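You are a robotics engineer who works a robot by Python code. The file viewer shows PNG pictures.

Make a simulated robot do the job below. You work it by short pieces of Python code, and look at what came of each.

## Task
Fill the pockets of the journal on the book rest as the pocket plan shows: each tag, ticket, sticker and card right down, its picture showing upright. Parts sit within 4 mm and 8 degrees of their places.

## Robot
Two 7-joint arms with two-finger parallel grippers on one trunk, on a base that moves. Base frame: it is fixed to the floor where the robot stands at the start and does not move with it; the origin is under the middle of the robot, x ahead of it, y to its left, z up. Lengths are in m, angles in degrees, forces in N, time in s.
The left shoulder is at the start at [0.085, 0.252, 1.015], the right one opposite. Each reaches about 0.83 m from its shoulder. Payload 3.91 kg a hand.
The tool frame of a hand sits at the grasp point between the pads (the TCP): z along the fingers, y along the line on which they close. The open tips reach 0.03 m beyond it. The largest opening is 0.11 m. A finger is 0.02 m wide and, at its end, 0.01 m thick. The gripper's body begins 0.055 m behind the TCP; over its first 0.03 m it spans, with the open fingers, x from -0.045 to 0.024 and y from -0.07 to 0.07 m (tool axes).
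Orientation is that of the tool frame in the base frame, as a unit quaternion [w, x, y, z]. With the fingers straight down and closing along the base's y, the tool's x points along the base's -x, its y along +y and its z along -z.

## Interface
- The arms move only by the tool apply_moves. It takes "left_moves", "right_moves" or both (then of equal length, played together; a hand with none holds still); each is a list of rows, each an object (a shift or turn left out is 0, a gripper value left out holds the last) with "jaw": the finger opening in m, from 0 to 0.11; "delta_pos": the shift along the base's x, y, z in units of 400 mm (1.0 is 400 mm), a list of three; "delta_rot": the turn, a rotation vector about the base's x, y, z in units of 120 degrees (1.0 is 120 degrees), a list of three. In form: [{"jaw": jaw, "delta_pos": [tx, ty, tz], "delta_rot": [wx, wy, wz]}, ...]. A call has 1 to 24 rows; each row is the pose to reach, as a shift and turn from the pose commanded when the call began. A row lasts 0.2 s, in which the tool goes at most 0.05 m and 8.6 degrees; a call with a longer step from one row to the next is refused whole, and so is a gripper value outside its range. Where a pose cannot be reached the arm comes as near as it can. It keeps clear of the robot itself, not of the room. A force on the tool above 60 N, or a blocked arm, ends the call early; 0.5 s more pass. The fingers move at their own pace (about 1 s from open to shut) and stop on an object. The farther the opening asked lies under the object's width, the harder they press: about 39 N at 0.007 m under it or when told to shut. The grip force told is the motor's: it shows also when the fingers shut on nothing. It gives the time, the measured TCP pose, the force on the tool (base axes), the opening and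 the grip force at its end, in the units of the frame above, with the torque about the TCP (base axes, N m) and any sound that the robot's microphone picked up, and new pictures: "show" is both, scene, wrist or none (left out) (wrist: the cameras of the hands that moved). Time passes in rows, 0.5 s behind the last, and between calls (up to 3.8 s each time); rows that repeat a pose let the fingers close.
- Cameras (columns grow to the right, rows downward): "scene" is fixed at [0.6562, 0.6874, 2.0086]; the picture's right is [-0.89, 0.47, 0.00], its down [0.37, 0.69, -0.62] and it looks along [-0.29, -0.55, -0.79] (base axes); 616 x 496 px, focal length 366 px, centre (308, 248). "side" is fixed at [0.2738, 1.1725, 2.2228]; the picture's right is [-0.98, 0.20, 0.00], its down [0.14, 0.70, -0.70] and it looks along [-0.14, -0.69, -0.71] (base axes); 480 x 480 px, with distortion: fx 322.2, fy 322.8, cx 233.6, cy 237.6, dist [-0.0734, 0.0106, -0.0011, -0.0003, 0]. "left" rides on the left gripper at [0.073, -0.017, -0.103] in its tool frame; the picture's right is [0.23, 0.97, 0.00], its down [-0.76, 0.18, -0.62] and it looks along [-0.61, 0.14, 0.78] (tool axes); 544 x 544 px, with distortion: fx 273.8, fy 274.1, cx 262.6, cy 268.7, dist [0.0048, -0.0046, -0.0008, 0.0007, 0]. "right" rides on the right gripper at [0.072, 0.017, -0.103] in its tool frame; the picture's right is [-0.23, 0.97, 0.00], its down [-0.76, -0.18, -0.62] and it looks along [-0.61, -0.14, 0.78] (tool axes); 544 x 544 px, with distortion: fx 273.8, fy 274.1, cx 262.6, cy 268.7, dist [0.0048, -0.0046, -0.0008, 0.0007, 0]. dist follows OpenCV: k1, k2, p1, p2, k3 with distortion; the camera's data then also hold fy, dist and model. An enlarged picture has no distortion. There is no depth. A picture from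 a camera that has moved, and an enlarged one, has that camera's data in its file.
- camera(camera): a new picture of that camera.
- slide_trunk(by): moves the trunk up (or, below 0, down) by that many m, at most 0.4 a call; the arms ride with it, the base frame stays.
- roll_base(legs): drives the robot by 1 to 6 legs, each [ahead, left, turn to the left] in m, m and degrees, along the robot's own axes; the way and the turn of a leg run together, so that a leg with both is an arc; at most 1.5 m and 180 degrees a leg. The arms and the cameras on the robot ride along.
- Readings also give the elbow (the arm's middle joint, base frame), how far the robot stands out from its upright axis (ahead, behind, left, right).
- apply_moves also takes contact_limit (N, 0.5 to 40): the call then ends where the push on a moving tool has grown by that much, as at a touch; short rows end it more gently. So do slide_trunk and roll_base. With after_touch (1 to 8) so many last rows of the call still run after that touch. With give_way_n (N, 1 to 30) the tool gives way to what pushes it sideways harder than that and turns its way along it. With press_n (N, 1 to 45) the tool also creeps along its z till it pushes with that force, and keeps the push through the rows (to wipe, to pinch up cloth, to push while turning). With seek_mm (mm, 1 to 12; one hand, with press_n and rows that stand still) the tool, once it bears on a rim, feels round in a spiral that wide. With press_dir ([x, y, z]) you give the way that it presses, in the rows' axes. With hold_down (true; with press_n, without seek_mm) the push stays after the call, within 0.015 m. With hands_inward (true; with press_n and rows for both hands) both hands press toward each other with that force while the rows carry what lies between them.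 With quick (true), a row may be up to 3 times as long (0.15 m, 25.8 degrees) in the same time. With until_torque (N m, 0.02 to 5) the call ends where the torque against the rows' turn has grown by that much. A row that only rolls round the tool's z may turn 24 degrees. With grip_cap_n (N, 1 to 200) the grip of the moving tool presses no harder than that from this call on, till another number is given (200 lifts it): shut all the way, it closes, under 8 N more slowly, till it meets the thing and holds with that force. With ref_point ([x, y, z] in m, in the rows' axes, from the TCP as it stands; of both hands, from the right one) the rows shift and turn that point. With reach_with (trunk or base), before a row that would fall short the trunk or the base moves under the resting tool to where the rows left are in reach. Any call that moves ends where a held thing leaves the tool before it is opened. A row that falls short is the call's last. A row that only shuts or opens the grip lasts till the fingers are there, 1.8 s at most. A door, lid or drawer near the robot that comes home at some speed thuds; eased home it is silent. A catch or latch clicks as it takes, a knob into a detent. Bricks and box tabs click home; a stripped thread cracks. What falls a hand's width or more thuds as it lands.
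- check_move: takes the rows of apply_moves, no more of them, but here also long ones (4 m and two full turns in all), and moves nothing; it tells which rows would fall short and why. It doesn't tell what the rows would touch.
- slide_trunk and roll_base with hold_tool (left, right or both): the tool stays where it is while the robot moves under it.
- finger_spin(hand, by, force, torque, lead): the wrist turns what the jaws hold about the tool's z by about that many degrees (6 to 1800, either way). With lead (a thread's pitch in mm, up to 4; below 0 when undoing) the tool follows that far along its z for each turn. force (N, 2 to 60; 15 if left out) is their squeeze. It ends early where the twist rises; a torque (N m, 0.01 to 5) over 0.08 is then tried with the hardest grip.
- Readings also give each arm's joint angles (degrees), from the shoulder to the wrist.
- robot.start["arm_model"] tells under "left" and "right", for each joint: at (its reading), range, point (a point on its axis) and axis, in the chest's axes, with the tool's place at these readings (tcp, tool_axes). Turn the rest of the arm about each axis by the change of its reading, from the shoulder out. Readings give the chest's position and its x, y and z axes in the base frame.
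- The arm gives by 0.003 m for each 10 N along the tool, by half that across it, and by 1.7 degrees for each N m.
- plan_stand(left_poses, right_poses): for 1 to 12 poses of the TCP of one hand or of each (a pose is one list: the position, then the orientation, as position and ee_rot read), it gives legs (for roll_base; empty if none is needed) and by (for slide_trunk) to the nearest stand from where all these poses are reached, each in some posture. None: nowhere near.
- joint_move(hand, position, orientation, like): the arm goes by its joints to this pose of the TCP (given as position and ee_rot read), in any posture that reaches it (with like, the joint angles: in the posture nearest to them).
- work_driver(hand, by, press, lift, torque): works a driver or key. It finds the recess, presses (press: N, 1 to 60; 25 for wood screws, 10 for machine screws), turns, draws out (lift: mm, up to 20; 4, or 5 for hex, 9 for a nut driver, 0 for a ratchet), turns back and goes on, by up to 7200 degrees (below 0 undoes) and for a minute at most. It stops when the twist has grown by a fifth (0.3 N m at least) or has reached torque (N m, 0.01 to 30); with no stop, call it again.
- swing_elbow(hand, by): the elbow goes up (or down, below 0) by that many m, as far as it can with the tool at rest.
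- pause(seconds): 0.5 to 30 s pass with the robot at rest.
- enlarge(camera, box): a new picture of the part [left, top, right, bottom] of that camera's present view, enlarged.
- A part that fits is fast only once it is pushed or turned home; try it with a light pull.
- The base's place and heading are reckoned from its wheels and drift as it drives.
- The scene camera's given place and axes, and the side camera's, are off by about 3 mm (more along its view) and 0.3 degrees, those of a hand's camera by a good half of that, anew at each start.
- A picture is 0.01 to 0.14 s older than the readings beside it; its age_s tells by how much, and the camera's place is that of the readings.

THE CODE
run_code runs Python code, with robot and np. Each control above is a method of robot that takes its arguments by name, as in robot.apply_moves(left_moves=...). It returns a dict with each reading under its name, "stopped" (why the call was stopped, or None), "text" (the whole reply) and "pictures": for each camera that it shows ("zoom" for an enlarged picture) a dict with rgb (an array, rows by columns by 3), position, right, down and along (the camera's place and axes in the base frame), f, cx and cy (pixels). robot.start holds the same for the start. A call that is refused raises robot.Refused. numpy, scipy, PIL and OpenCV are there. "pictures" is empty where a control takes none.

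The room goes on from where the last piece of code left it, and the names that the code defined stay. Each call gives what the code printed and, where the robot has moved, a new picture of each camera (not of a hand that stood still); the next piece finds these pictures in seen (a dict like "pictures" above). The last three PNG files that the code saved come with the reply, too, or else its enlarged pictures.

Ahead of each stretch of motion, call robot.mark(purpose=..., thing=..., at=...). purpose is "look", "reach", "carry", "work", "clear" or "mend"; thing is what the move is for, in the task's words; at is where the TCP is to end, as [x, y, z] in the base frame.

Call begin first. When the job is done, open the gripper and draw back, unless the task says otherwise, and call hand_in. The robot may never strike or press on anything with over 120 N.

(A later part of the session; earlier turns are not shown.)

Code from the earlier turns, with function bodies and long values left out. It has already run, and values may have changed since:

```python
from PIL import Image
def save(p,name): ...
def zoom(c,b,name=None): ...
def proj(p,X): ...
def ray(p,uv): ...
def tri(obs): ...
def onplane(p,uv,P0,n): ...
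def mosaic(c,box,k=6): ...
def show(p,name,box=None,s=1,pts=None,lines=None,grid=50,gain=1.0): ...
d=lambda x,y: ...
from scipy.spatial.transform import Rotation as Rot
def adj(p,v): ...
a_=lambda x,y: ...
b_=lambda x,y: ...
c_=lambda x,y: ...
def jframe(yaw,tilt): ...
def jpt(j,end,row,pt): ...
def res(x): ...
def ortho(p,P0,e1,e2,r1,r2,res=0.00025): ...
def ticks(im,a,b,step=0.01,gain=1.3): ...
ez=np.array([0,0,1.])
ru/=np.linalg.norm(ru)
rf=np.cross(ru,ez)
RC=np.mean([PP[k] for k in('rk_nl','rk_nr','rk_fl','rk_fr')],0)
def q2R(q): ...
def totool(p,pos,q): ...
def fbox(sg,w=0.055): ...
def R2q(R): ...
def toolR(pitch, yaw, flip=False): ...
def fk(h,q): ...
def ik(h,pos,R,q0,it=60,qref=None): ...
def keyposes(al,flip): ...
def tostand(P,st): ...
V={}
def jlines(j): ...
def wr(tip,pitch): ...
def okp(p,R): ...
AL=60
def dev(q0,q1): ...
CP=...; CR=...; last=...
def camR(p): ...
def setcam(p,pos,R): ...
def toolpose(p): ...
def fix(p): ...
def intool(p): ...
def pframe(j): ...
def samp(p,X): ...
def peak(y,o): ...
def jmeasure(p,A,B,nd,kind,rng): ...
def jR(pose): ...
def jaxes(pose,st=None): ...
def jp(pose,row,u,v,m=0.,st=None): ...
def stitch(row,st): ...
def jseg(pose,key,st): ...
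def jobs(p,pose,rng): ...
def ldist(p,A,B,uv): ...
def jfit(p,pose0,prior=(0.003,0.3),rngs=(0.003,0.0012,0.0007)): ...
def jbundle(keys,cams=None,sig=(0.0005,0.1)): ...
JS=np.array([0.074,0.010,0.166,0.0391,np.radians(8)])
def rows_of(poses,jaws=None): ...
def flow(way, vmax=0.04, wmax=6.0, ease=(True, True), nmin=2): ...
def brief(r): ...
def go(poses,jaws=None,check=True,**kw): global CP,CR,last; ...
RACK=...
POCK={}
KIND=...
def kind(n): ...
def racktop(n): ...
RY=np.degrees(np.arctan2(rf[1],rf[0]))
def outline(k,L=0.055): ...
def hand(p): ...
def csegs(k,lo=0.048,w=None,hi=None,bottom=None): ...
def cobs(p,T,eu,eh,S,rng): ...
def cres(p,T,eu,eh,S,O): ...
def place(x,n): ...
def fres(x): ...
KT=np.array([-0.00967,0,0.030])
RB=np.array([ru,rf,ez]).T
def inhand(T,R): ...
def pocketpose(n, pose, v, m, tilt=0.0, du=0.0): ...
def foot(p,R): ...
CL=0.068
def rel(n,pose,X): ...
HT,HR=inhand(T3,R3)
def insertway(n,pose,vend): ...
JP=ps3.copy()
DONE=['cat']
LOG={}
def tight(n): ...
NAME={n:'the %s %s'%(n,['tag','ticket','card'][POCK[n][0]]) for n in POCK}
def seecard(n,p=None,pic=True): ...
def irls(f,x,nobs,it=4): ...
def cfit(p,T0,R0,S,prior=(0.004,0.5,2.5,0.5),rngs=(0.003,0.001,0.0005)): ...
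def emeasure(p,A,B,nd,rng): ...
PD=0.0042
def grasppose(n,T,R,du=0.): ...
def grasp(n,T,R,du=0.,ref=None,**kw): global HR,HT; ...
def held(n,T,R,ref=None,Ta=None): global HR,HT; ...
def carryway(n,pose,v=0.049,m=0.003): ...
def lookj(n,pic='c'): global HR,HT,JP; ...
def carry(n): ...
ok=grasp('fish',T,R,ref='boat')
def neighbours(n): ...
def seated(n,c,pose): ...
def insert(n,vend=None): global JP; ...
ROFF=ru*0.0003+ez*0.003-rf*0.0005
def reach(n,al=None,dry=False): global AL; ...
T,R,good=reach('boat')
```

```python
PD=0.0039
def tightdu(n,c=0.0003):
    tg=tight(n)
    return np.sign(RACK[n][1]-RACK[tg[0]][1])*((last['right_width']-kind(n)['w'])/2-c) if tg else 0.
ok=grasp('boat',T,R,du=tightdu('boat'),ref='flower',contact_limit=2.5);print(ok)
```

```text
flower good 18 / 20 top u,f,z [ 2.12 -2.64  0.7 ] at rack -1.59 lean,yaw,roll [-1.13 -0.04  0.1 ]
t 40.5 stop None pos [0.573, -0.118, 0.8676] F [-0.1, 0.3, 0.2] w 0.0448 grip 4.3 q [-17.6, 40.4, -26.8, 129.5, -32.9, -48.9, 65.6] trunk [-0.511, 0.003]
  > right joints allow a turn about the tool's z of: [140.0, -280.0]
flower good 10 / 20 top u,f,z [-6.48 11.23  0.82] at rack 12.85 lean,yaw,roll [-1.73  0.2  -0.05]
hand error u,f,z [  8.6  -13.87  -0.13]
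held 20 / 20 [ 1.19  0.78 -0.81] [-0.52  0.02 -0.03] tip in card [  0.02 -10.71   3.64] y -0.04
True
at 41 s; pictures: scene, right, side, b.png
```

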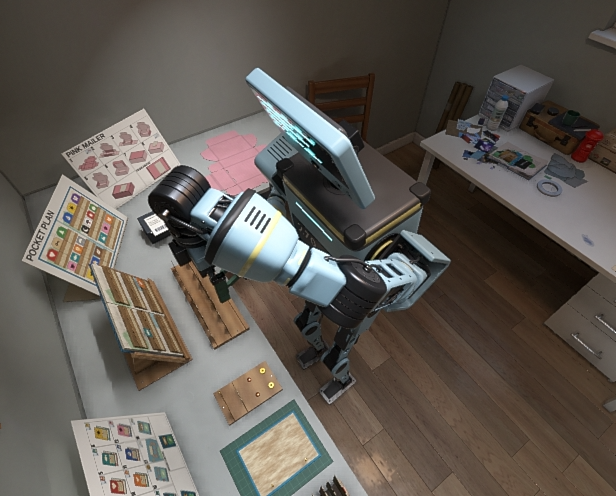

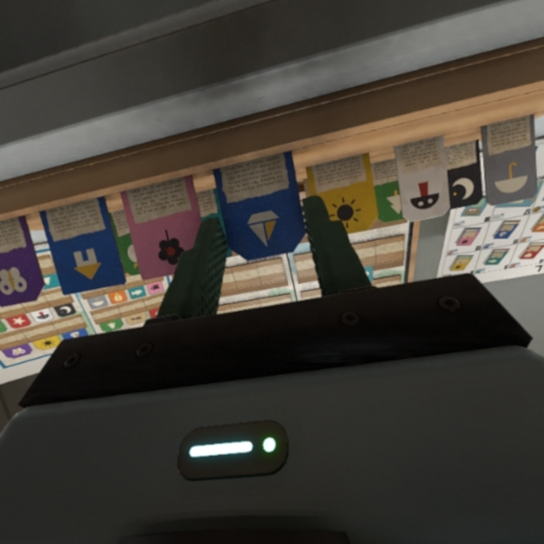

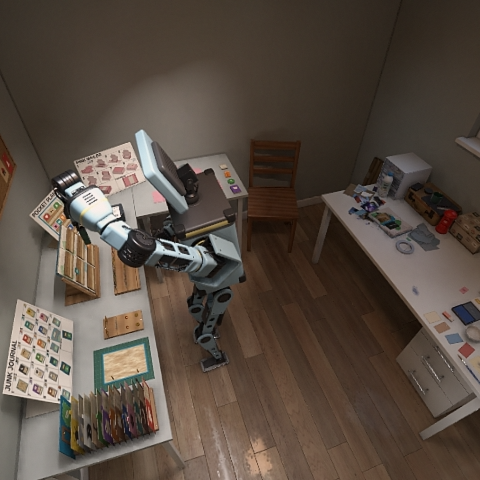

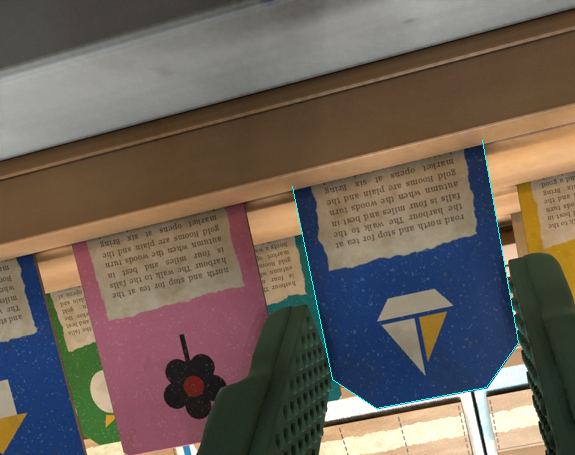

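```python
ok=carry('boat');print(ok)
```

```text
t 44.1 stop None pos [0.9036, -0.1183, 1.084] F [-0.3, 1.0, 0.0] w 0.0448 grip 4.6 q [60.4, 28.2, -28.8, 83.4, 30.7, -83.6, 22.0] trunk [-0.511, 0.003]
  > right joints allow a turn about the tool's z of: [200.0, -220.0]
journal [ 0.61 -1.2   1.96] [ 5.94 62.16  0.35] 14 0.08
card 20 / 24 [0.03 0.09 0.56] [0.43 0.02 0.  ]
top [  0.57 118.38   0.78] foot [ 0.28 50.39  0.32] tip in card [ -0.01 -10.78   3.16]
True
at 44 s; pictures: scene, right, side, c.png
```

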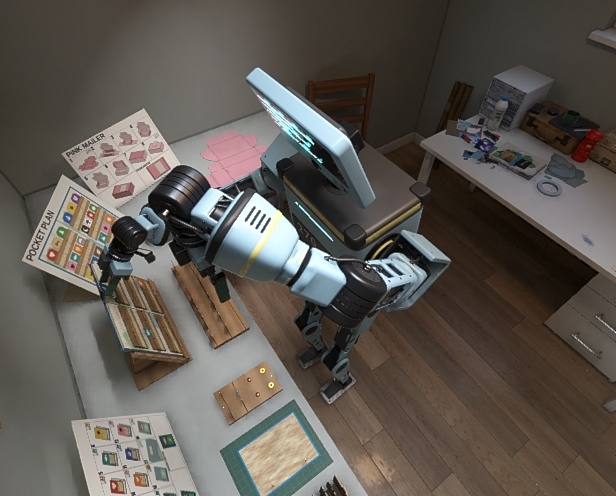

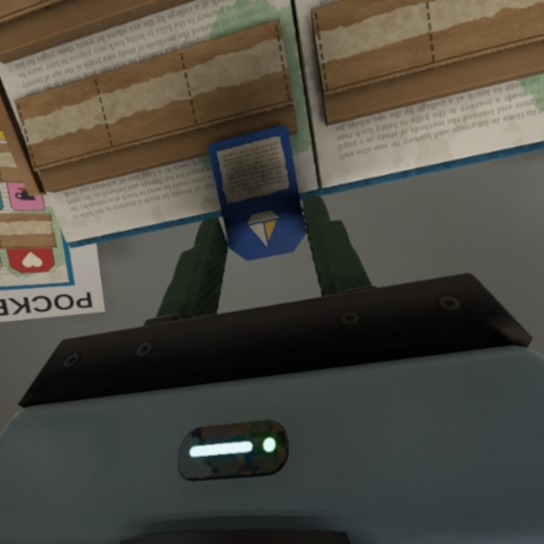

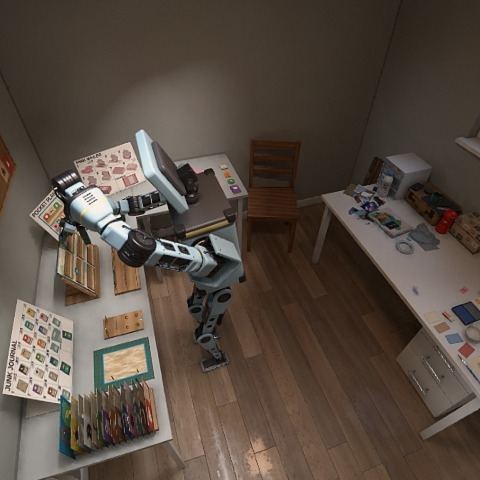

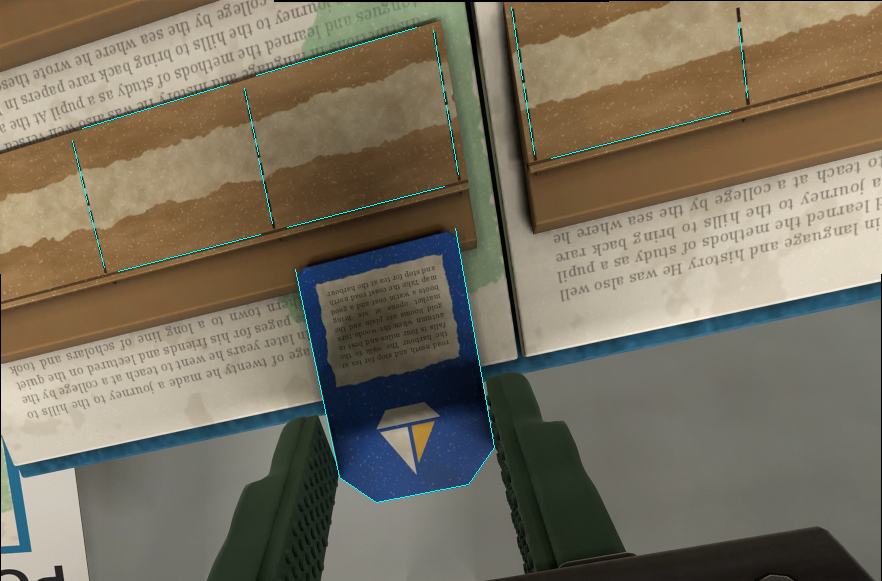

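```python
JPRE=JP.copy()
ok=insert('boat');print(ok)
if ok: T,R,good=reach('flower')
```

```text
t 45.7 stop stopped in row 5 (right hand): the force on the tool changed by as much as was asked; the commanded pose now lies on the row's line, as far along as the tool got pos [0.9007, -0.1207, 1.0746] F [0.1, 0.3, 0.1] w 0.0448 grip 5.2 q [58.6, 28.7, -28.5, 84.5, 30.3, -82.1, 22.3] trunk [-0.512, 0.002]
  > right joints allow a turn about the tool's z of: [200.0, -220.0]
  > stopped in row 5 (right hand): the force on the tool changed by as much as was asked; the commanded pose now lies on the row's line, as far along as the tool got
vend 12.0 journal [-0.96 -0.99 -2.24] 12 0.07
boat seated (array([-0.83, 68.31, -2.  ]), -0.05, 18, 20)
False
at 46 s; pictures: scene, right, side, d.png
```

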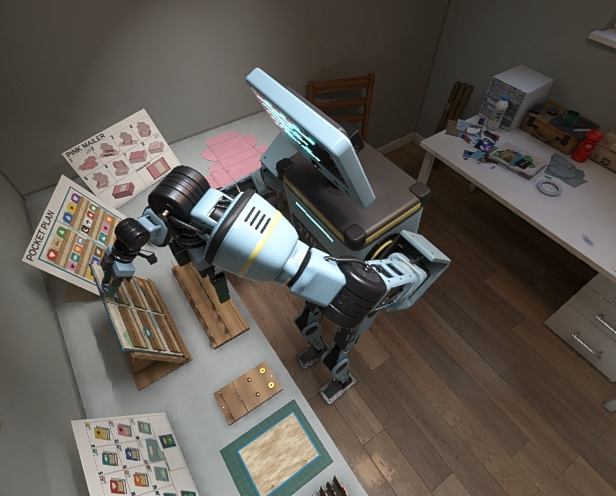

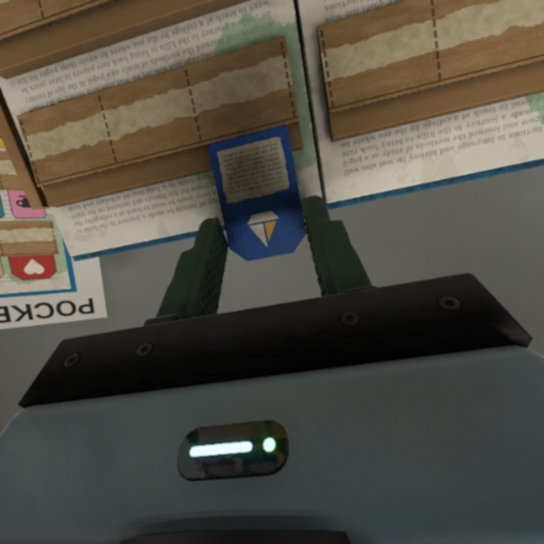

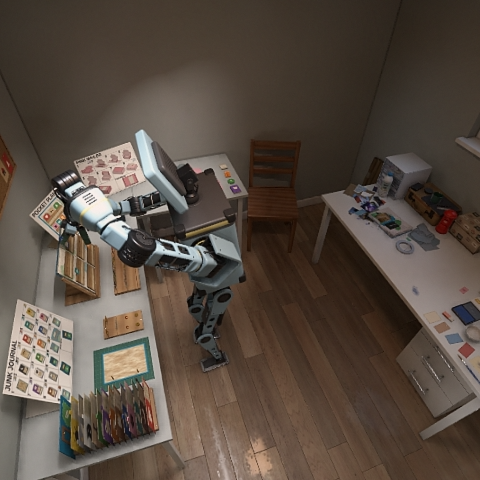

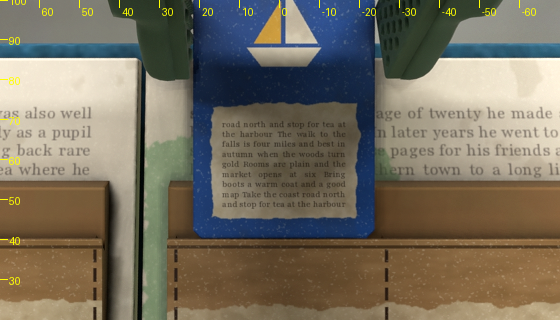

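```python
print(lookj('boat'))
c=hand(V['j']);U,Sp,Np,S=jaxes(JP)
im,a,b=ortho(c,jp(JP,0,POCK['boat'][1],0,0),U,Sp,(0.032,-0.032),(0.056,0.032),res=0.00005);Image.fromarray(ticks(im,a,b,step=0.002,gain=1.7)).save('d.png')
```

```text
journal [-0.97 -0.99 -2.28] [ 6.31 62.26  0.05] 14 0.07
card 20 / 24 [-0.05  0.26  0.18] [0.56 0.01 0.15]
top [ -0.76 108.86  -0.33] foot [-0.75 40.86 -0.9 ] tip in card [  0.01 -11.02   3.08]
True
at 46 s; pictures: c.png, d.png
```

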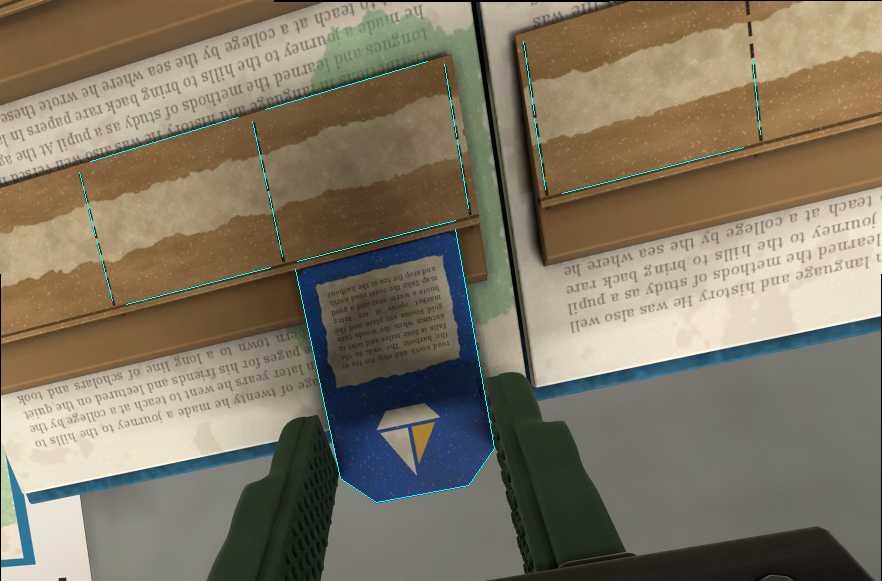

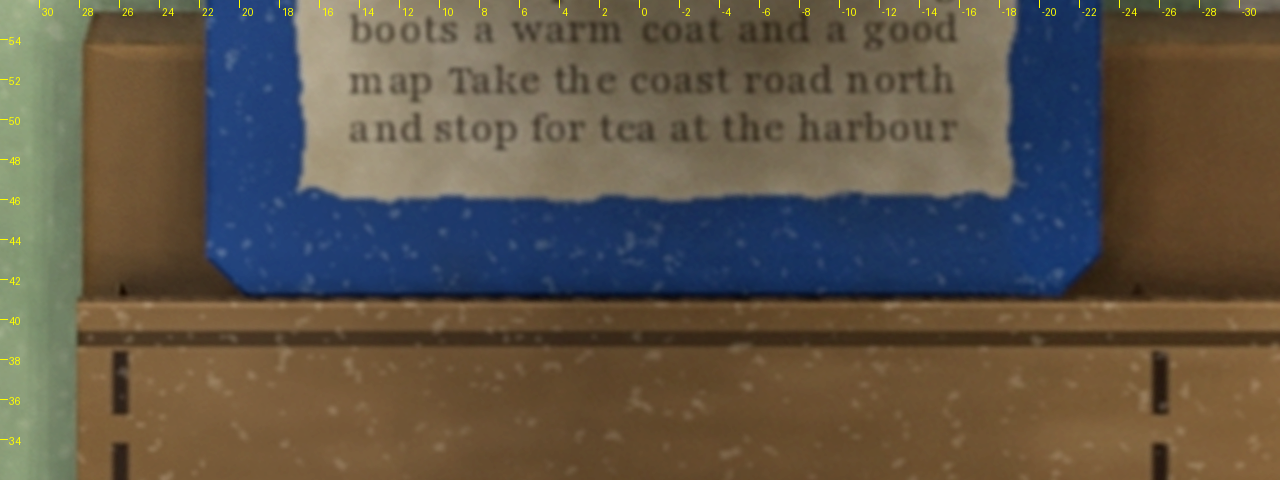

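```python
def insertway(n,pose,vend,v0=0.0465):
    return [pocketpose(n,pose,v0,-0.0033,tilt=2.1),pocketpose(n,pose,0.039,-0.0037,tilt=2.2),pocketpose(n,pose,vend,-0.0033,tilt=1.9)]
def insert(n,vend=None,v0=0.0465,purpose='carry'):
    global JP
    tip=(KT-HT)@HR;hlow=tip[1]-np.tan(np.radians(AL))*(tip[2]+0.0006)
    if vend is None: vend=(0.003-hlow+0.0035-(0.003 if POCK[n][0]==0 else 0)) if neighbours(n) else 0.014
    P=flow(insertway(n,JP,vend,v0),vmax=0.0055)
    robot.mark(purpose=purpose,thing=NAME[n],at=[float(v) for v in P[-1][0]])
    r=go(P+[P[-1]],[None]*len(P)+[kind(n)['w']+0.0055],contact_limit=3)
    if r['stopped']: return False
    p=mosaic('right',[60,10,500,290],k=4);V['i']=p;c=hand(p)
    ps,O,e=jfit(c,JP,rngs=(0.003,0.0012,0.0007));print('vend',round(vend*1000,1),'hand error',(-(jp(ps,*POCK[n],0.04)-jp(JP,*POCK[n],0.04))@np.array(jaxes(JP)[:3]).T*1000).round(2),len(O),round(e,2))
    s=seated(n,c,ps);print(n,'seated',s);LOG[n]=s
    U,Sp,Np,S=jaxes(ps);im,a,b=ortho(c,jp(ps,POCK[n][0],POCK[n][1],0,-0.002),U,Sp,(0.07,-0.07),(0.1,0.02),res=0.00025);Image.fromarray(ticks(im,a,b,gain=1.5)).save('d.png')
    ok=abs(s[0][1]-71)<1 and abs(s[0][0])<2.5 and s[2]>=10
    if ok: DONE.append(n)
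    return ok
ok=insert('boat',v0=0.0435,purpose='mend');print(ok)
```

```text
t 48.0 stop None pos [0.8912, -0.1199, 1.0504] F [-0.3, 0.4, -0.1] w 0.0509 grip 0.1 q [53.9, 29.4, -28.5, 87.7, 27.8, -78.8, 24.5] trunk [-0.512, 0.002]
  > right joints allow a turn about the tool's z of: [190.0, -230.0]
vend 14.0 hand error [2.   0.68 0.87] 16 0.07
boat seated (array([-0.94, 70.8 , -2.  ]), 0.01, 19, 20)
True
at 48 s; pictures: scene, right, side, d.png
```

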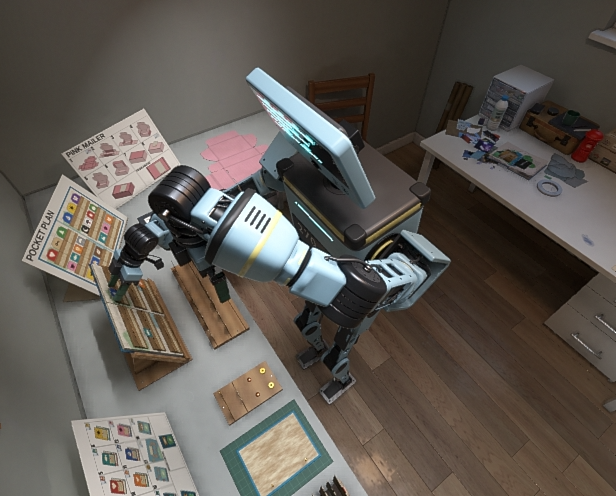

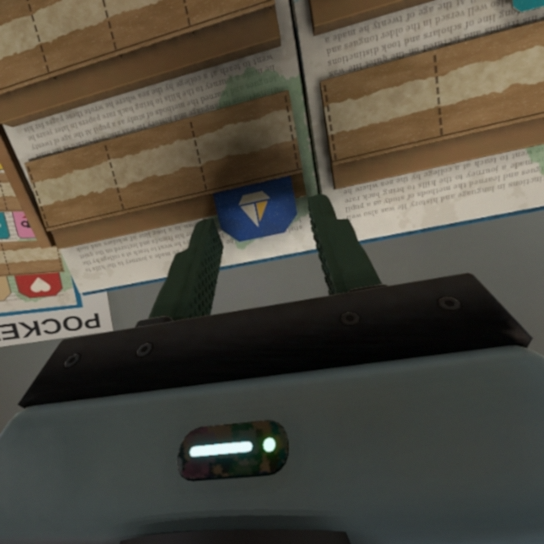

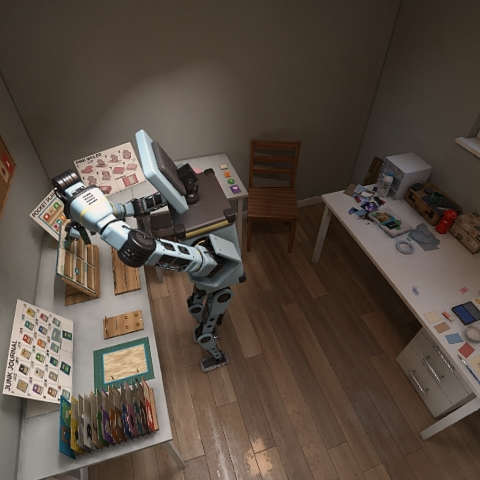

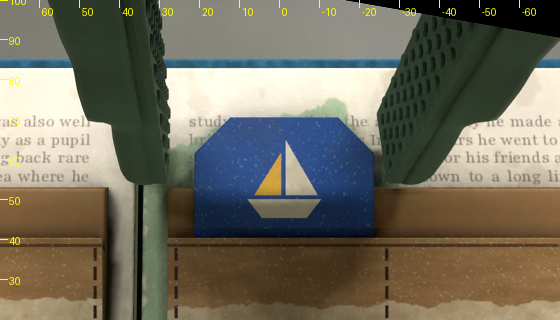

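```python
U,Sp,Np,S=jaxes(JP);CP=CP+U*0.0017+Np*0.001;JP=JPRE.copy();JP[:3]-=Np*0.001
RLOG=[]
def go(poses,jaws=None,check=True,**kw):
    global CP,CR,last
    rows=rows_of(poses,jaws)
    if check:
        c=robot.check_move(right_moves=rows)
        if 'every row is in reach' not in c['text']: raise RuntimeError(c['text'])
    r=robot.apply_moves(right_moves=rows,**kw);last=r
    print('t',r['clock'],'F',r['right_contact_force'],'w',r['right_width'],'grip',r['right_gripper_force'],'q',np.round(r['right_joint angles']).astype(int).tolist())
    known=('clock','left_','right_','trunk travel','robot x','stands out','chest ','right joints allow')
    for l in r['text'].split('\n'):
        if not l.startswith(known): print('  >',l)
    if r['stopped'] is None: CP,CR=poses[-1][0].copy(),poses[-1][1].copy()
    else:
        A=[(CP,CR)]+list(poses);x=np.array(r['right_position']);best=None
        for (a,Ra),(b,Rb) in zip(A[:-1],A[1:]):
            t=np.clip((x-a)@(b-a)/max((b-a)@(b-a),1e-12),0,1);q=a+t*(b-a);dd=np.linalg.norm(q-x)
            if best is None or dd<best[0]: best=(dd,q,Rot.from_rotvec(Rot.from_matrix(Rb@Ra.T).as_rotvec()*t).as_matrix()@Ra)
        CP,CR=best[1],best[2]
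    RLOG.append(np.r_[(np.array(r['right_position'])-CP)*1000,Rot.from_matrix(CR.T@q2R(r['right_ee_rot'])).as_rotvec(degrees=True)])
    return r
def carryway(n,pose,v=0.0485,m=0.0015):
    K0=CP+CR@KT;K1,R1=pocketpose(n,pose,v,m,tilt=2.0);row=RACK[n][0];U,Sp,Np,S=jaxes(pose)
    du=(K1-K0)@ru;dz=K1[2]-K0[2]
    sl=lambda t:Rot.from_rotvec(Rot.from_matrix(R1@CR.T).as_rotvec()*t).as_matrix()@CR
    way=[(K0+(CR@HR[:,1])*0.021,CR)]
    if row<2: way+=[(K0+ez*0.062+rf*0.014+ru*du*0.04,sl(0.15)),(K0+ez*max(0.088,0.07+dz*0.25)+rf*0.058+ru*du*0.28,sl(0.45))]
    else: way+=[(K0+ez*max(0.068,0.05+dz*0.2)+rf*0.020+ru*du*0.1,sl(0.25))]
    return way+[(K1+Np*0.030+Sp*0.024-U*du*0.05,sl(0.96)),(K1+Np*0.005+Sp*0.015,R1),(K1,R1)]
T,R,good=reach('flower')
```

```text
t 50.9 F [-0.6, 0.9, -0.5] w 0.0476 grip 0.0 q [-28, 40, -8, 133, -19, -40, 55]
flower good 19 / 20 top u,f,z [ 2.3  -1.43 -0.49] at rack -0.07 lean,yaw,roll [-1.46 -0.01 -0.27]
house good 13 / 20 top u,f,z [ 2.48 -0.89 -0.5 ] at rack 0.25 lean,yaw,roll [-1.22 -0.01 -0.3 ]
gap to house 10.82
at 51 s; pictures: scene, right, side, a.png
```

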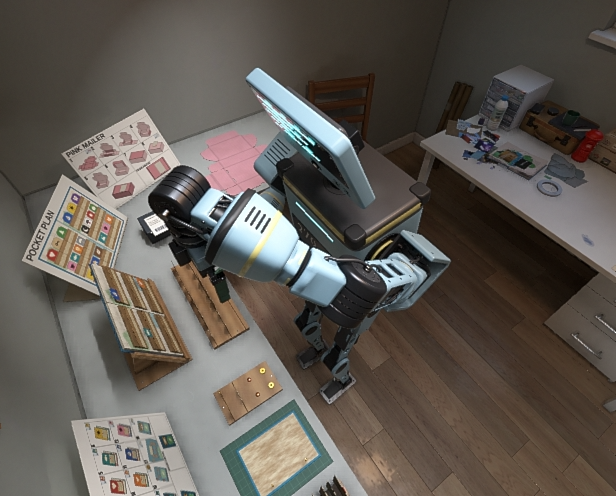

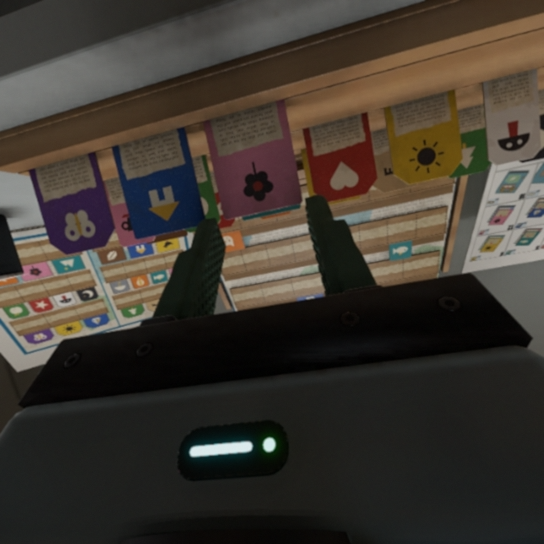

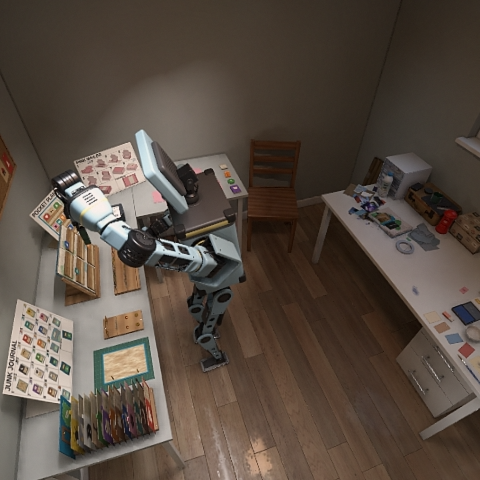

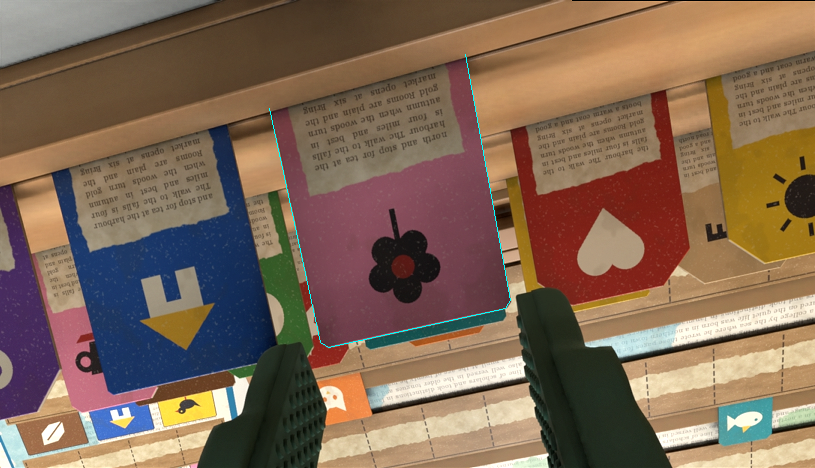

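```python
def grasp(n,T,R,**kw):
    K,Rh=grasppose(n,T,R,tightdu(n));K0=CP+CR@KT
    if tight(n): kw.setdefault('contact_limit',2.5)
    P=flow([(np.r_[K[:2],K0[2]-0.0045],Rh),(K,Rh)],vmax=0.007 if tight(n) else 0.011)
    robot.mark(purpose='reach',thing=NAME[n],at=[float(v) for v in P[-1][0]])
    r=go(P+[P[-1]],[None]*len(P)+[0.0],grip_cap_n=5,**kw)
    if r['stopped']: return False
    ok=held(n,T+ru*tightdu0,R) if (tightdu0:=(K-T)@ru) is not None else False
    tip=(KT-HT)@HR
    return ok and 0.0027<tip[2]<0.0068 and abs(tip[1]-kind(n)['hc'])<0.002
PD=0.0042
ok=grasp('flower',T,R);print(ok)
if ok: ok=carry('flower');print(ok)
```

```text
t 52.8 F [0.2, -0.3, 0.6] w 0.0448 grip 3.9 q [-27, 38, -9, 129, -21, -37, 55]
held 20 / 20 [-0.03 -0.78  1.29] [ 0.19 -0.    0.45] tip in card [ 0.01 -5.79  5.57] y -0.03
True
t 55.7 F [-0.4, 0.4, 0.5] w 0.0448 grip 4.3 q [37, 39, -26, 94, 30, -67, 26]
journal [ 0.94 -1.01 -0.27] [ 6.79 61.77 -0.34] 24 0.09
card 24 / 24 [0.03 0.18 0.22] [ 0.22 -0.01 -0.01]
top [ -1.69 117.02   4.92] foot [-1.25 49.07  2.34] tip in card [-0.02 -5.95  5.37]
True
at 56 s; pictures: scene, right, side, b.png, c.png
```

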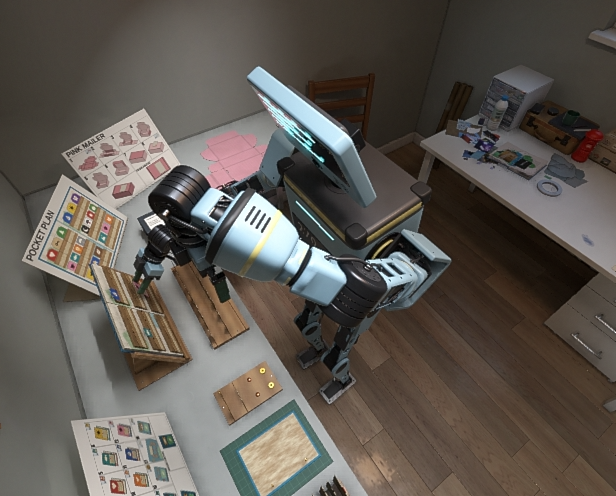

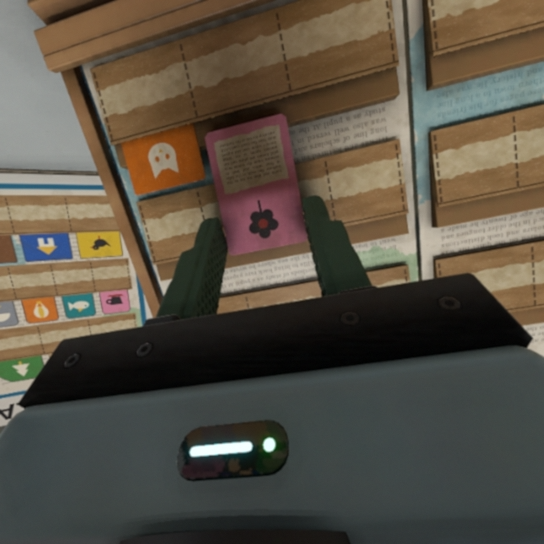

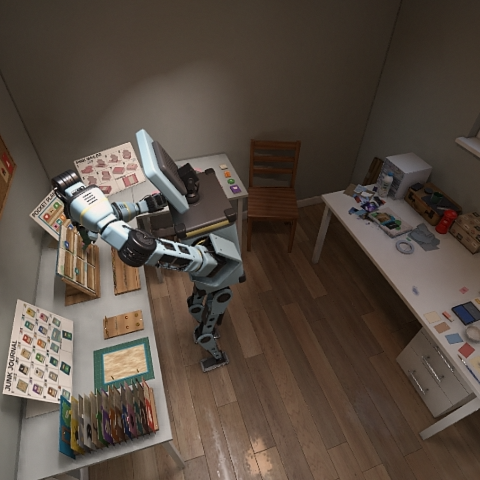

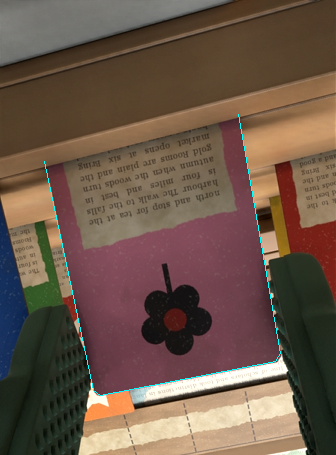

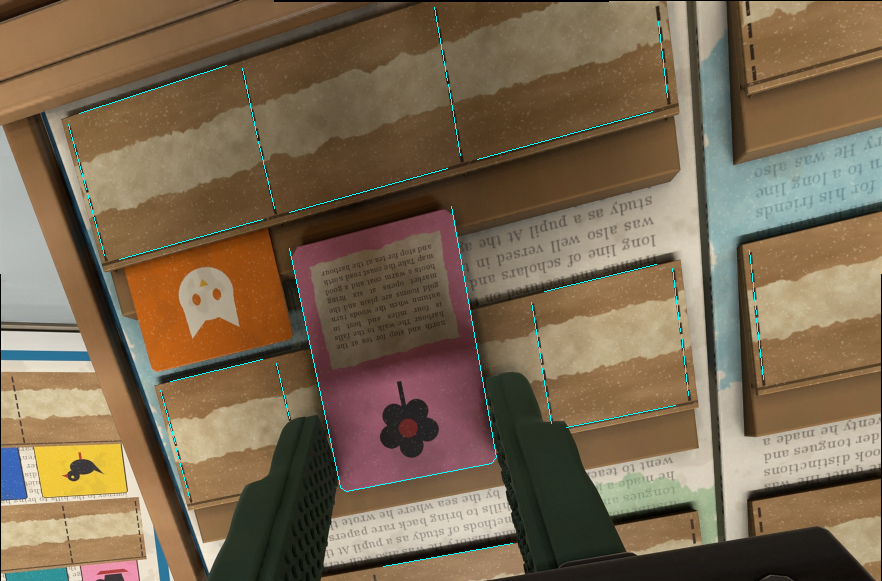

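```python
ok=insert('flower');print(ok)
ROFF=ru*0.002+ez*0.003-rf*0.0005
if ok: T,R,good=reach('house')
print(np.array(RLOG).round(2))
```

```text
t 57.9 F [0.4, 0.5, -0.1] w 0.0505 grip 0.1 q [35, 38, -27, 93, 28, -64, 26]
vend 22.8 hand error [ 2.48  0.91 -0.22] 26 0.08
flower seated (array([ 0.87, 70.98, -2.  ]), -0.01, 20, 20)
True
t 60.8 F [0.4, -1.1, 0.5] w 0.0478 grip 0.1 q [-33, 42, 3, 130, -9, -32, 49]
house good 16 / 20 top u,f,z [-1.36  0.47 -1.26] at rack -1.33 lean,yaw,roll [ 1.93  0.01 -0.15]
butterfly good 13 / 20 top u,f,z [-0.72 -3.29 -1.24] at rack -2.29 lean,yaw,roll [-1.07 -0.03 -0.07]
gap to butterfly 10.36
[[ 0.1  -0.7   0.48 -0.03 -0.23  0.36]
 [ 0.16 -0.63 -0.46 -0.09 -0.23  0.26]
 [-0.41 -2.48  1.24  0.04 -0.27  0.31]
 [-0.61  0.36  0.14  0.2  -0.26  0.38]
 [ 1.31 -0.54  1.38 -0.31 -0.03  0.13]]
at 61 s; pictures: scene, right, side, d.png, a.png
```

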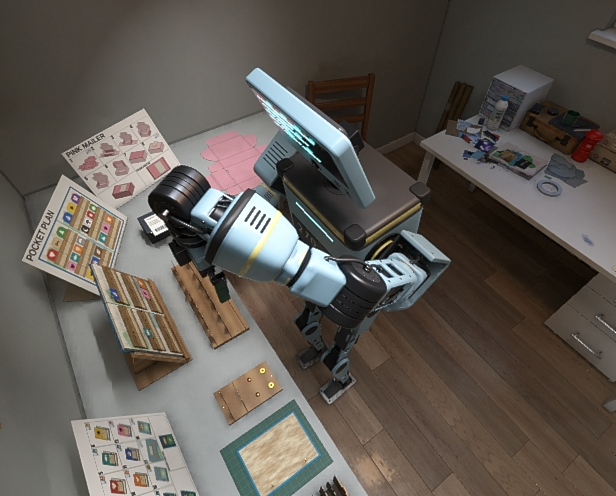

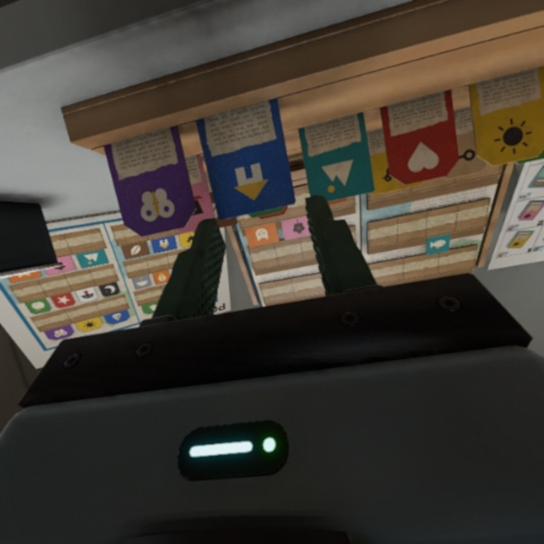

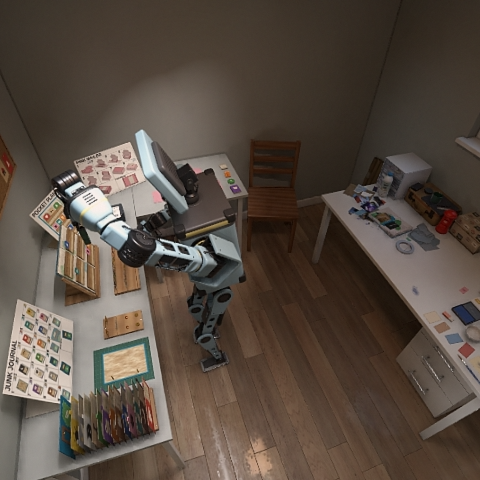

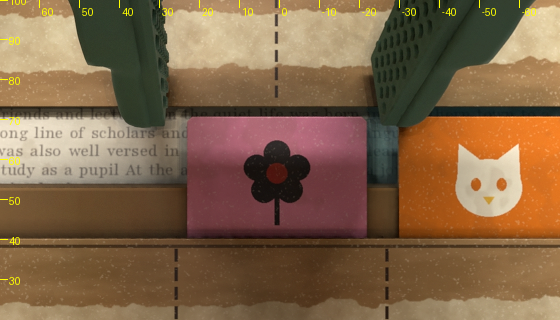

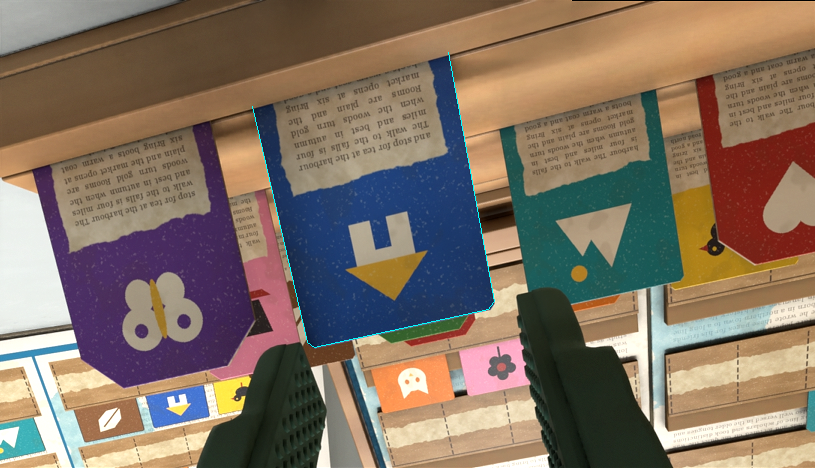

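```python
CR=CR@Rot.from_rotvec([0,-0.15,0.28],degrees=True).as_matrix();CP=CP+np.array([0,-0.0007,0.0003]);RLOG=[]
T,R,good=seecard('house',V['pre'],pic=False)
JLOG=[]   # (pocket place as seen) minus (fixed model), along U, Sp, Np
JFIX=JP.copy();JFIX[3:]=np.radians([6.35,61.85,0.0]);U,Sp,Np,S=jaxes(JFIX)
JFIX[:3]+=jp(JP,*POCK['flower'],0.04)-jp(JFIX,*POCK['flower'],0.04)-U*0.0012+np.array([0,-0.0007,0.0003])
JB=np.array([U,Sp,Np]).T;JLOG=[np.zeros(3),np.zeros(3)]
def jdev(n,pose): return (jp(pose,*POCK[n],0.04)-jp(JFIX,*POCK[n],0.04))@JB
def jmean():
    q=JFIX.copy();q[:3]+=JB@np.mean(JLOG,0);return q
def carry(n):
    global JP
    JP=jmean();P=flow(carryway(n,JP),vmax=0.038)
    robot.mark(purpose='carry',thing=NAME[n],at=[float(v) for v in P[-1][0]])
    r=go(P)
    ok=r['stopped'] is None and lookj(n)
    if ok: JLOG.append(jdev(n,JP));print('dev',(JLOG[-1]*1000).round(2),'mean',(np.mean(JLOG,0)*1000).round(2))
    return ok
def insert(n,vend=None,v0=0.0465,purpose='carry',blend=(0.4,0.6,0.6)):
    global JP
    tip=(KT-HT)@HR;hlow=tip[1]-np.tan(np.radians(AL))*(tip[2]+0.0006)
    if vend is None: vend=(0.003-hlow+0.0035-(0.003 if POCK[n][0]==0 else 0)) if neighbours(n) else 0.016
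    dv=jdev(n,JP);m=np.mean(JLOG,0);q=JFIX.copy();q[:3]+=JB@(m+np.array(blend)*(dv-m))
    P=flow(insertway(n,q,vend,v0),vmax=0.0055)
    robot.mark(purpose=purpose,thing=NAME[n],at=[float(v) for v in P[-1][0]])
    r=go(P+[P[-1]],[None]*len(P)+[kind(n)['w']+0.0055],contact_limit=3)
    if r['stopped']: return False
    p=mosaic('right',[60,10,500,290],k=4);V['i']=p;c=hand(p)
    ps,O,e=jfit(c,q,rngs=(0.003,0.0012,0.0007));JLOG.append(jdev(n,ps))
    print('vend',round(vend*1000,1),'dev',(JLOG[-1]*1000).round(2),'hand error',((jdev(n,q)-JLOG[-1])*1000).round(2),len(O),round(e,2))
    s=seated(n,c,ps);print(n,'seated',s);LOG[n]=s
    U,Sp,Np,S=jaxes(ps);im,a,b=ortho(c,jp(ps,POCK[n][0],POCK[n][1],0,-0.002),U,Sp,(0.07,-0.07),(0.1,0.02),res=0.00025);Image.fromarray(ticks(im,a,b,gain=1.5)).save('d.png')
    ok=abs(s[0][1]-71)<1 and abs(s[0][0])<2.5 and s[2]>=10
    if ok: DONE.append(n)
    return ok
PD=0.0038
ok=grasp('house',T,R);print(ok)
if ok: ok=carry('house');print(ok)
```

```text
house good 16 / 20 top u,f,z [-2.03  0.39 -0.89] at rack -1.26 lean,yaw,roll [1.76 0.01 0.09]
t 62.5 F [-0.7, -0.5, 0.3] w 0.0478 grip 0.0 q [-32, 40, 2, 127, -10, -30, 49]
  > stopped in row 6 (right hand): the force on the tool changed by as much as was asked; the commanded pose now lies on the row's line, as far along as the tool got
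False
at 62 s; pictures: scene, right, side
```

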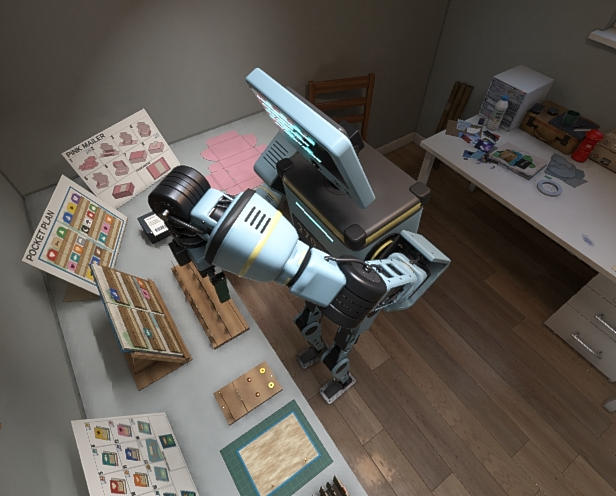

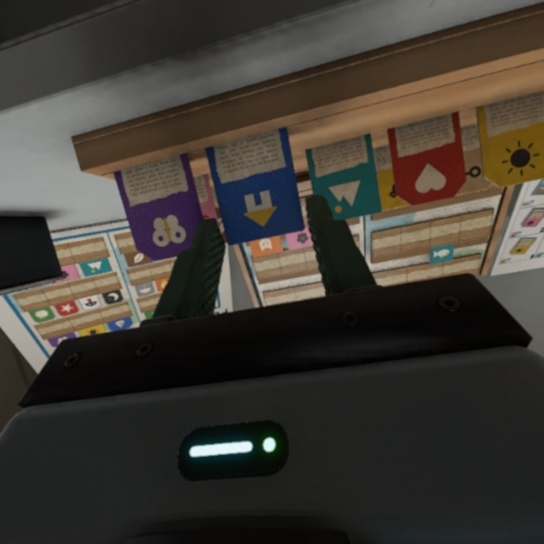

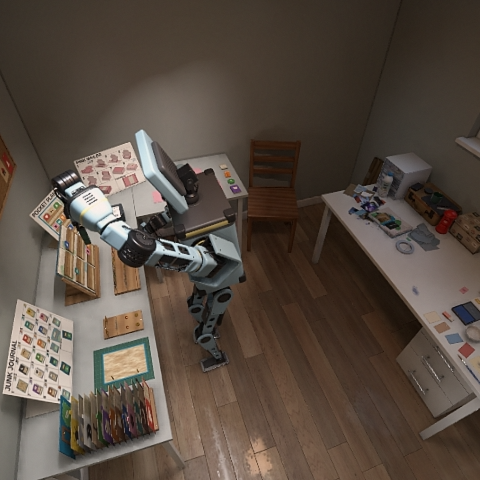

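```python
p=mosaic('right',[100,120,340,280],k=5);c=hand(p)
T2,R2,good,tot,x=cfit(c,T,R,csegs(kind('house'),lo=0.05),prior=(0.002,0.7,1.5,0.3),rngs=(0.002,0.0007,0.0004))
print(good,tot,((T2-T)@RB*1000).round(2),np.degrees(x[3:]).round(2),'tip in card',((CP+CR@KT-T2)@R2*1000).round(2))
show(c,'a',s=1,gain=2.2,grid=0)
```

```text
20 20 [ 0.96 -0.26  1.75] [ 0.4   0.01 -0.33] tip in card [0.15 0.19 4.51]
at 62 s; pictures: a.png
```

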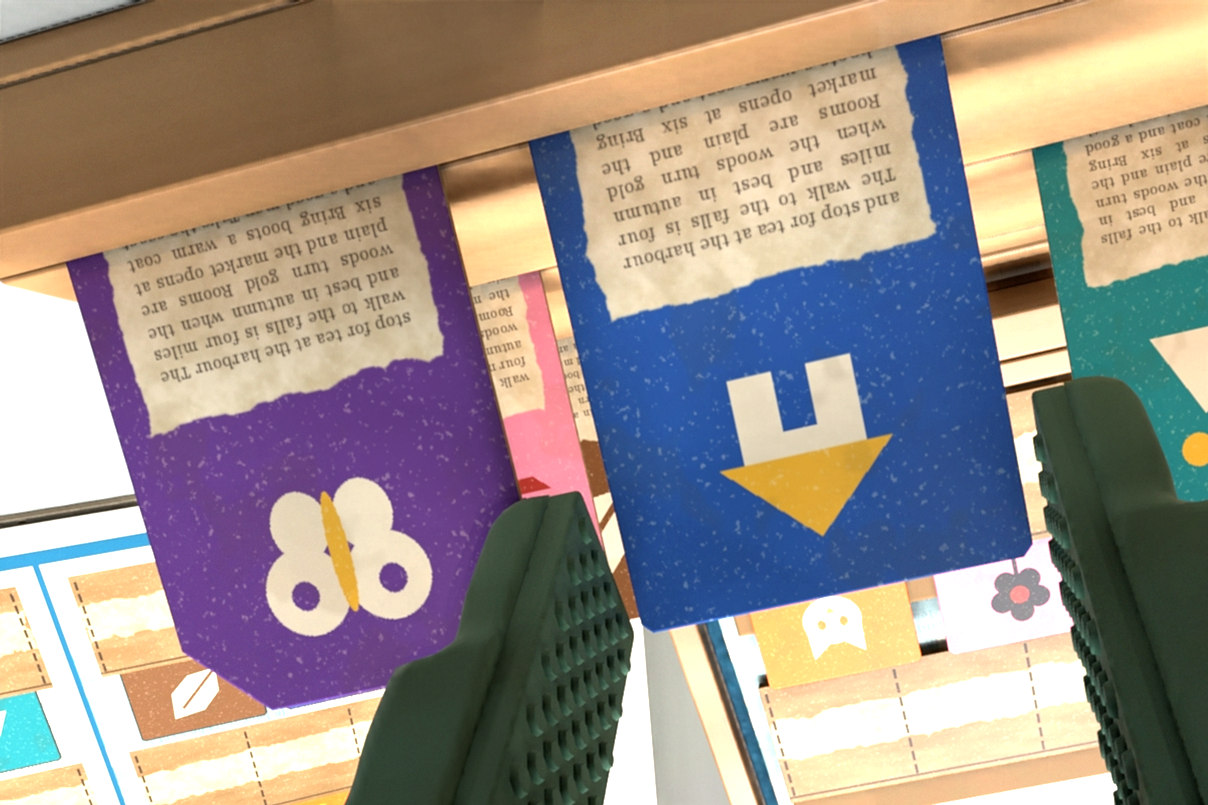

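```python
K0=CP+CR@KT;K=K0+ru*0.0009-ez*0.0046
P=flow([(K0+ru*0.0009-ez*0.001,CR),(K,CR)],vmax=0.005)
robot.mark(purpose='reach',thing=NAME['house'],at=[float(v) for v in P[-1][0]])
r=go(P+[P[-1]],[None]*len(P)+[0.0],grip_cap_n=5,contact_limit=3.5)
ok=r['stopped'] is None and held('house',T2+ru*0.001,R2);print(ok)
if ok and (KT-HT)@HR[:,1]<-0.003: ok=carry('house');print(ok)
```

```text
t 64.0 F [0.2, 0.2, 1.5] w 0.0447 grip 3.8 q [-32, 40, 2, 126, -10, -29, 49]
held 20 / 20 [ 0.1   1.65 -0.67] [-0.09  0.06 -0.02] tip in card [-0.04 -3.8   3.  ] y 0.05
True
t 67.1 F [0.0, -0.4, -0.3] w 0.0447 grip 3.8 q [40, 18, -34, 97, 7, -77, 36]
journal [-0.88 -0.09 -0.36] [ 6.38 61.86  0.18] 25 0.09
card 21 / 24 [0.03 0.17 0.02] [ 0.11 -0.12  0.04]
top [  0.96 116.69   3.89] foot [ 0.98 48.73  1.65] tip in card [-0.06 -3.96  2.99]
dev [-0.89 -0.06 -0.05] mean [-0.3  -0.02 -0.02]
True
at 67 s; pictures: scene, right, side, b.png, c.png
```

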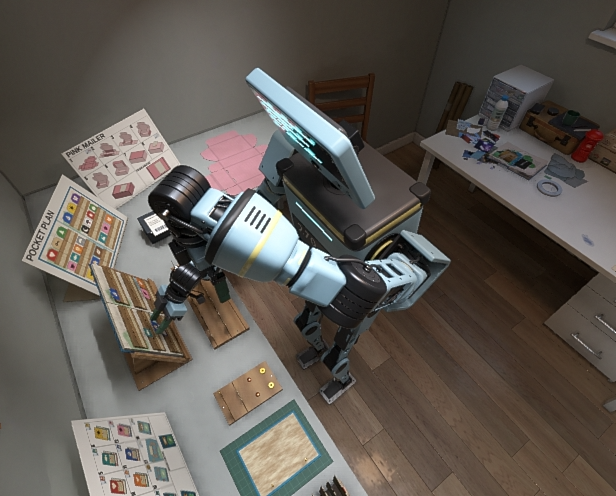

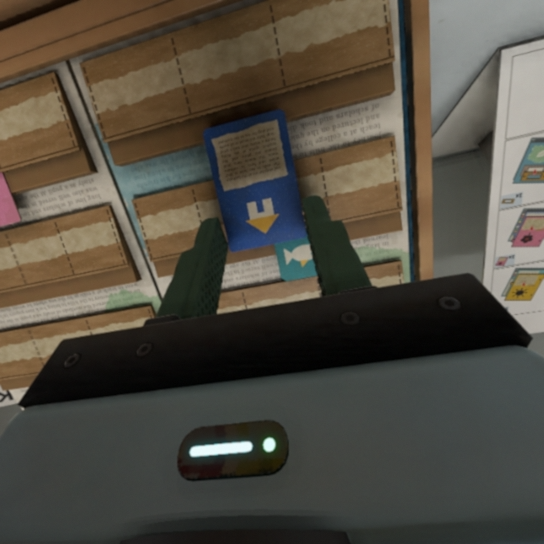

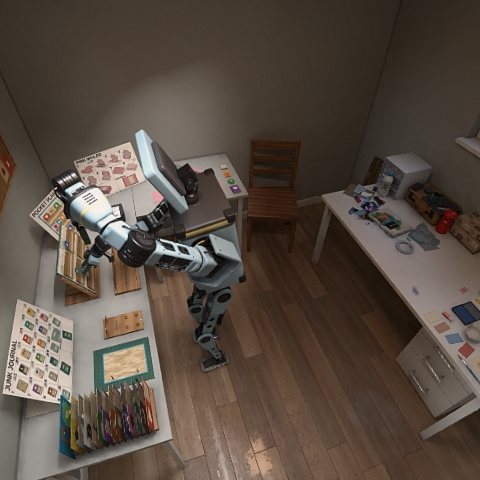

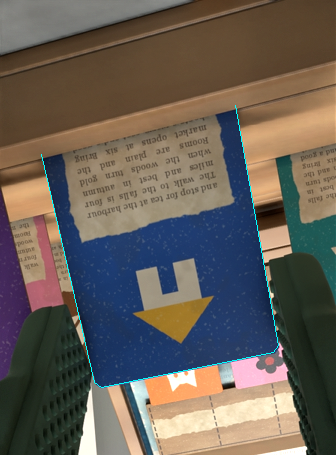

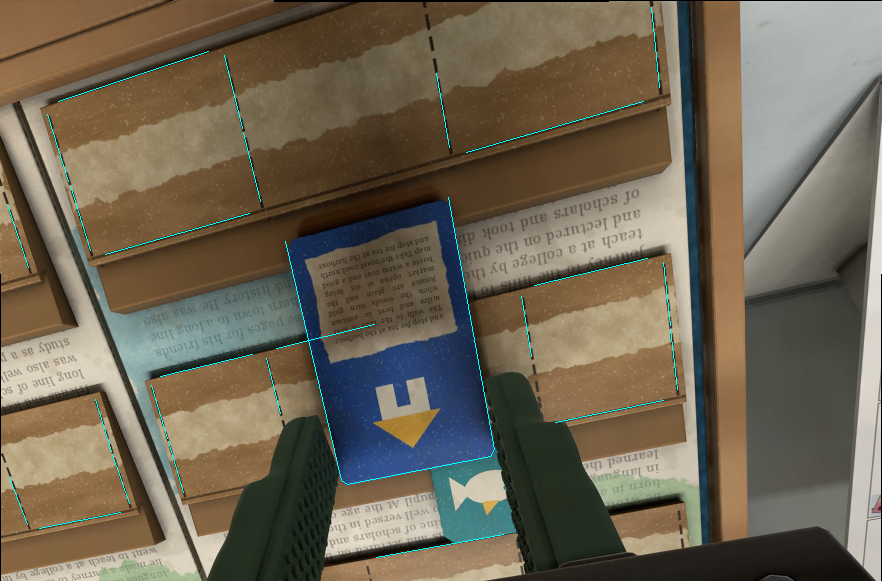

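```python
ok=insert('house');print(ok)
ROFF=ru*0.0005+ez*0.003-rf*0.0005
if ok: T,R,good=reach('butterfly')
```

```text
t 69.3 F [0.1, 0.7, 0.9] w 0.0505 grip 0.1 q [37, 19, -35, 95, 6, -73, 38]
vend 16.0 dev [-0.32  0.81 -0.14] hand error [-0.21 -0.85  0.11] 24 0.08
house seated (array([ 0.01, 70.91, -2.  ]), 0.03, 19, 20)
True
t 72.4 F [0.1, -1.0, 1.0] w 0.0505 grip 0.0 q [-39, 48, 11, 124, -4, -24, 52]
butterfly good 20 / 20 top u,f,z [-0.94  1.51  0.92] at rack -0.36 lean,yaw,roll [1.99 0.01 0.08]
at 72 s; pictures: scene, right, side, d.png, a.png
```

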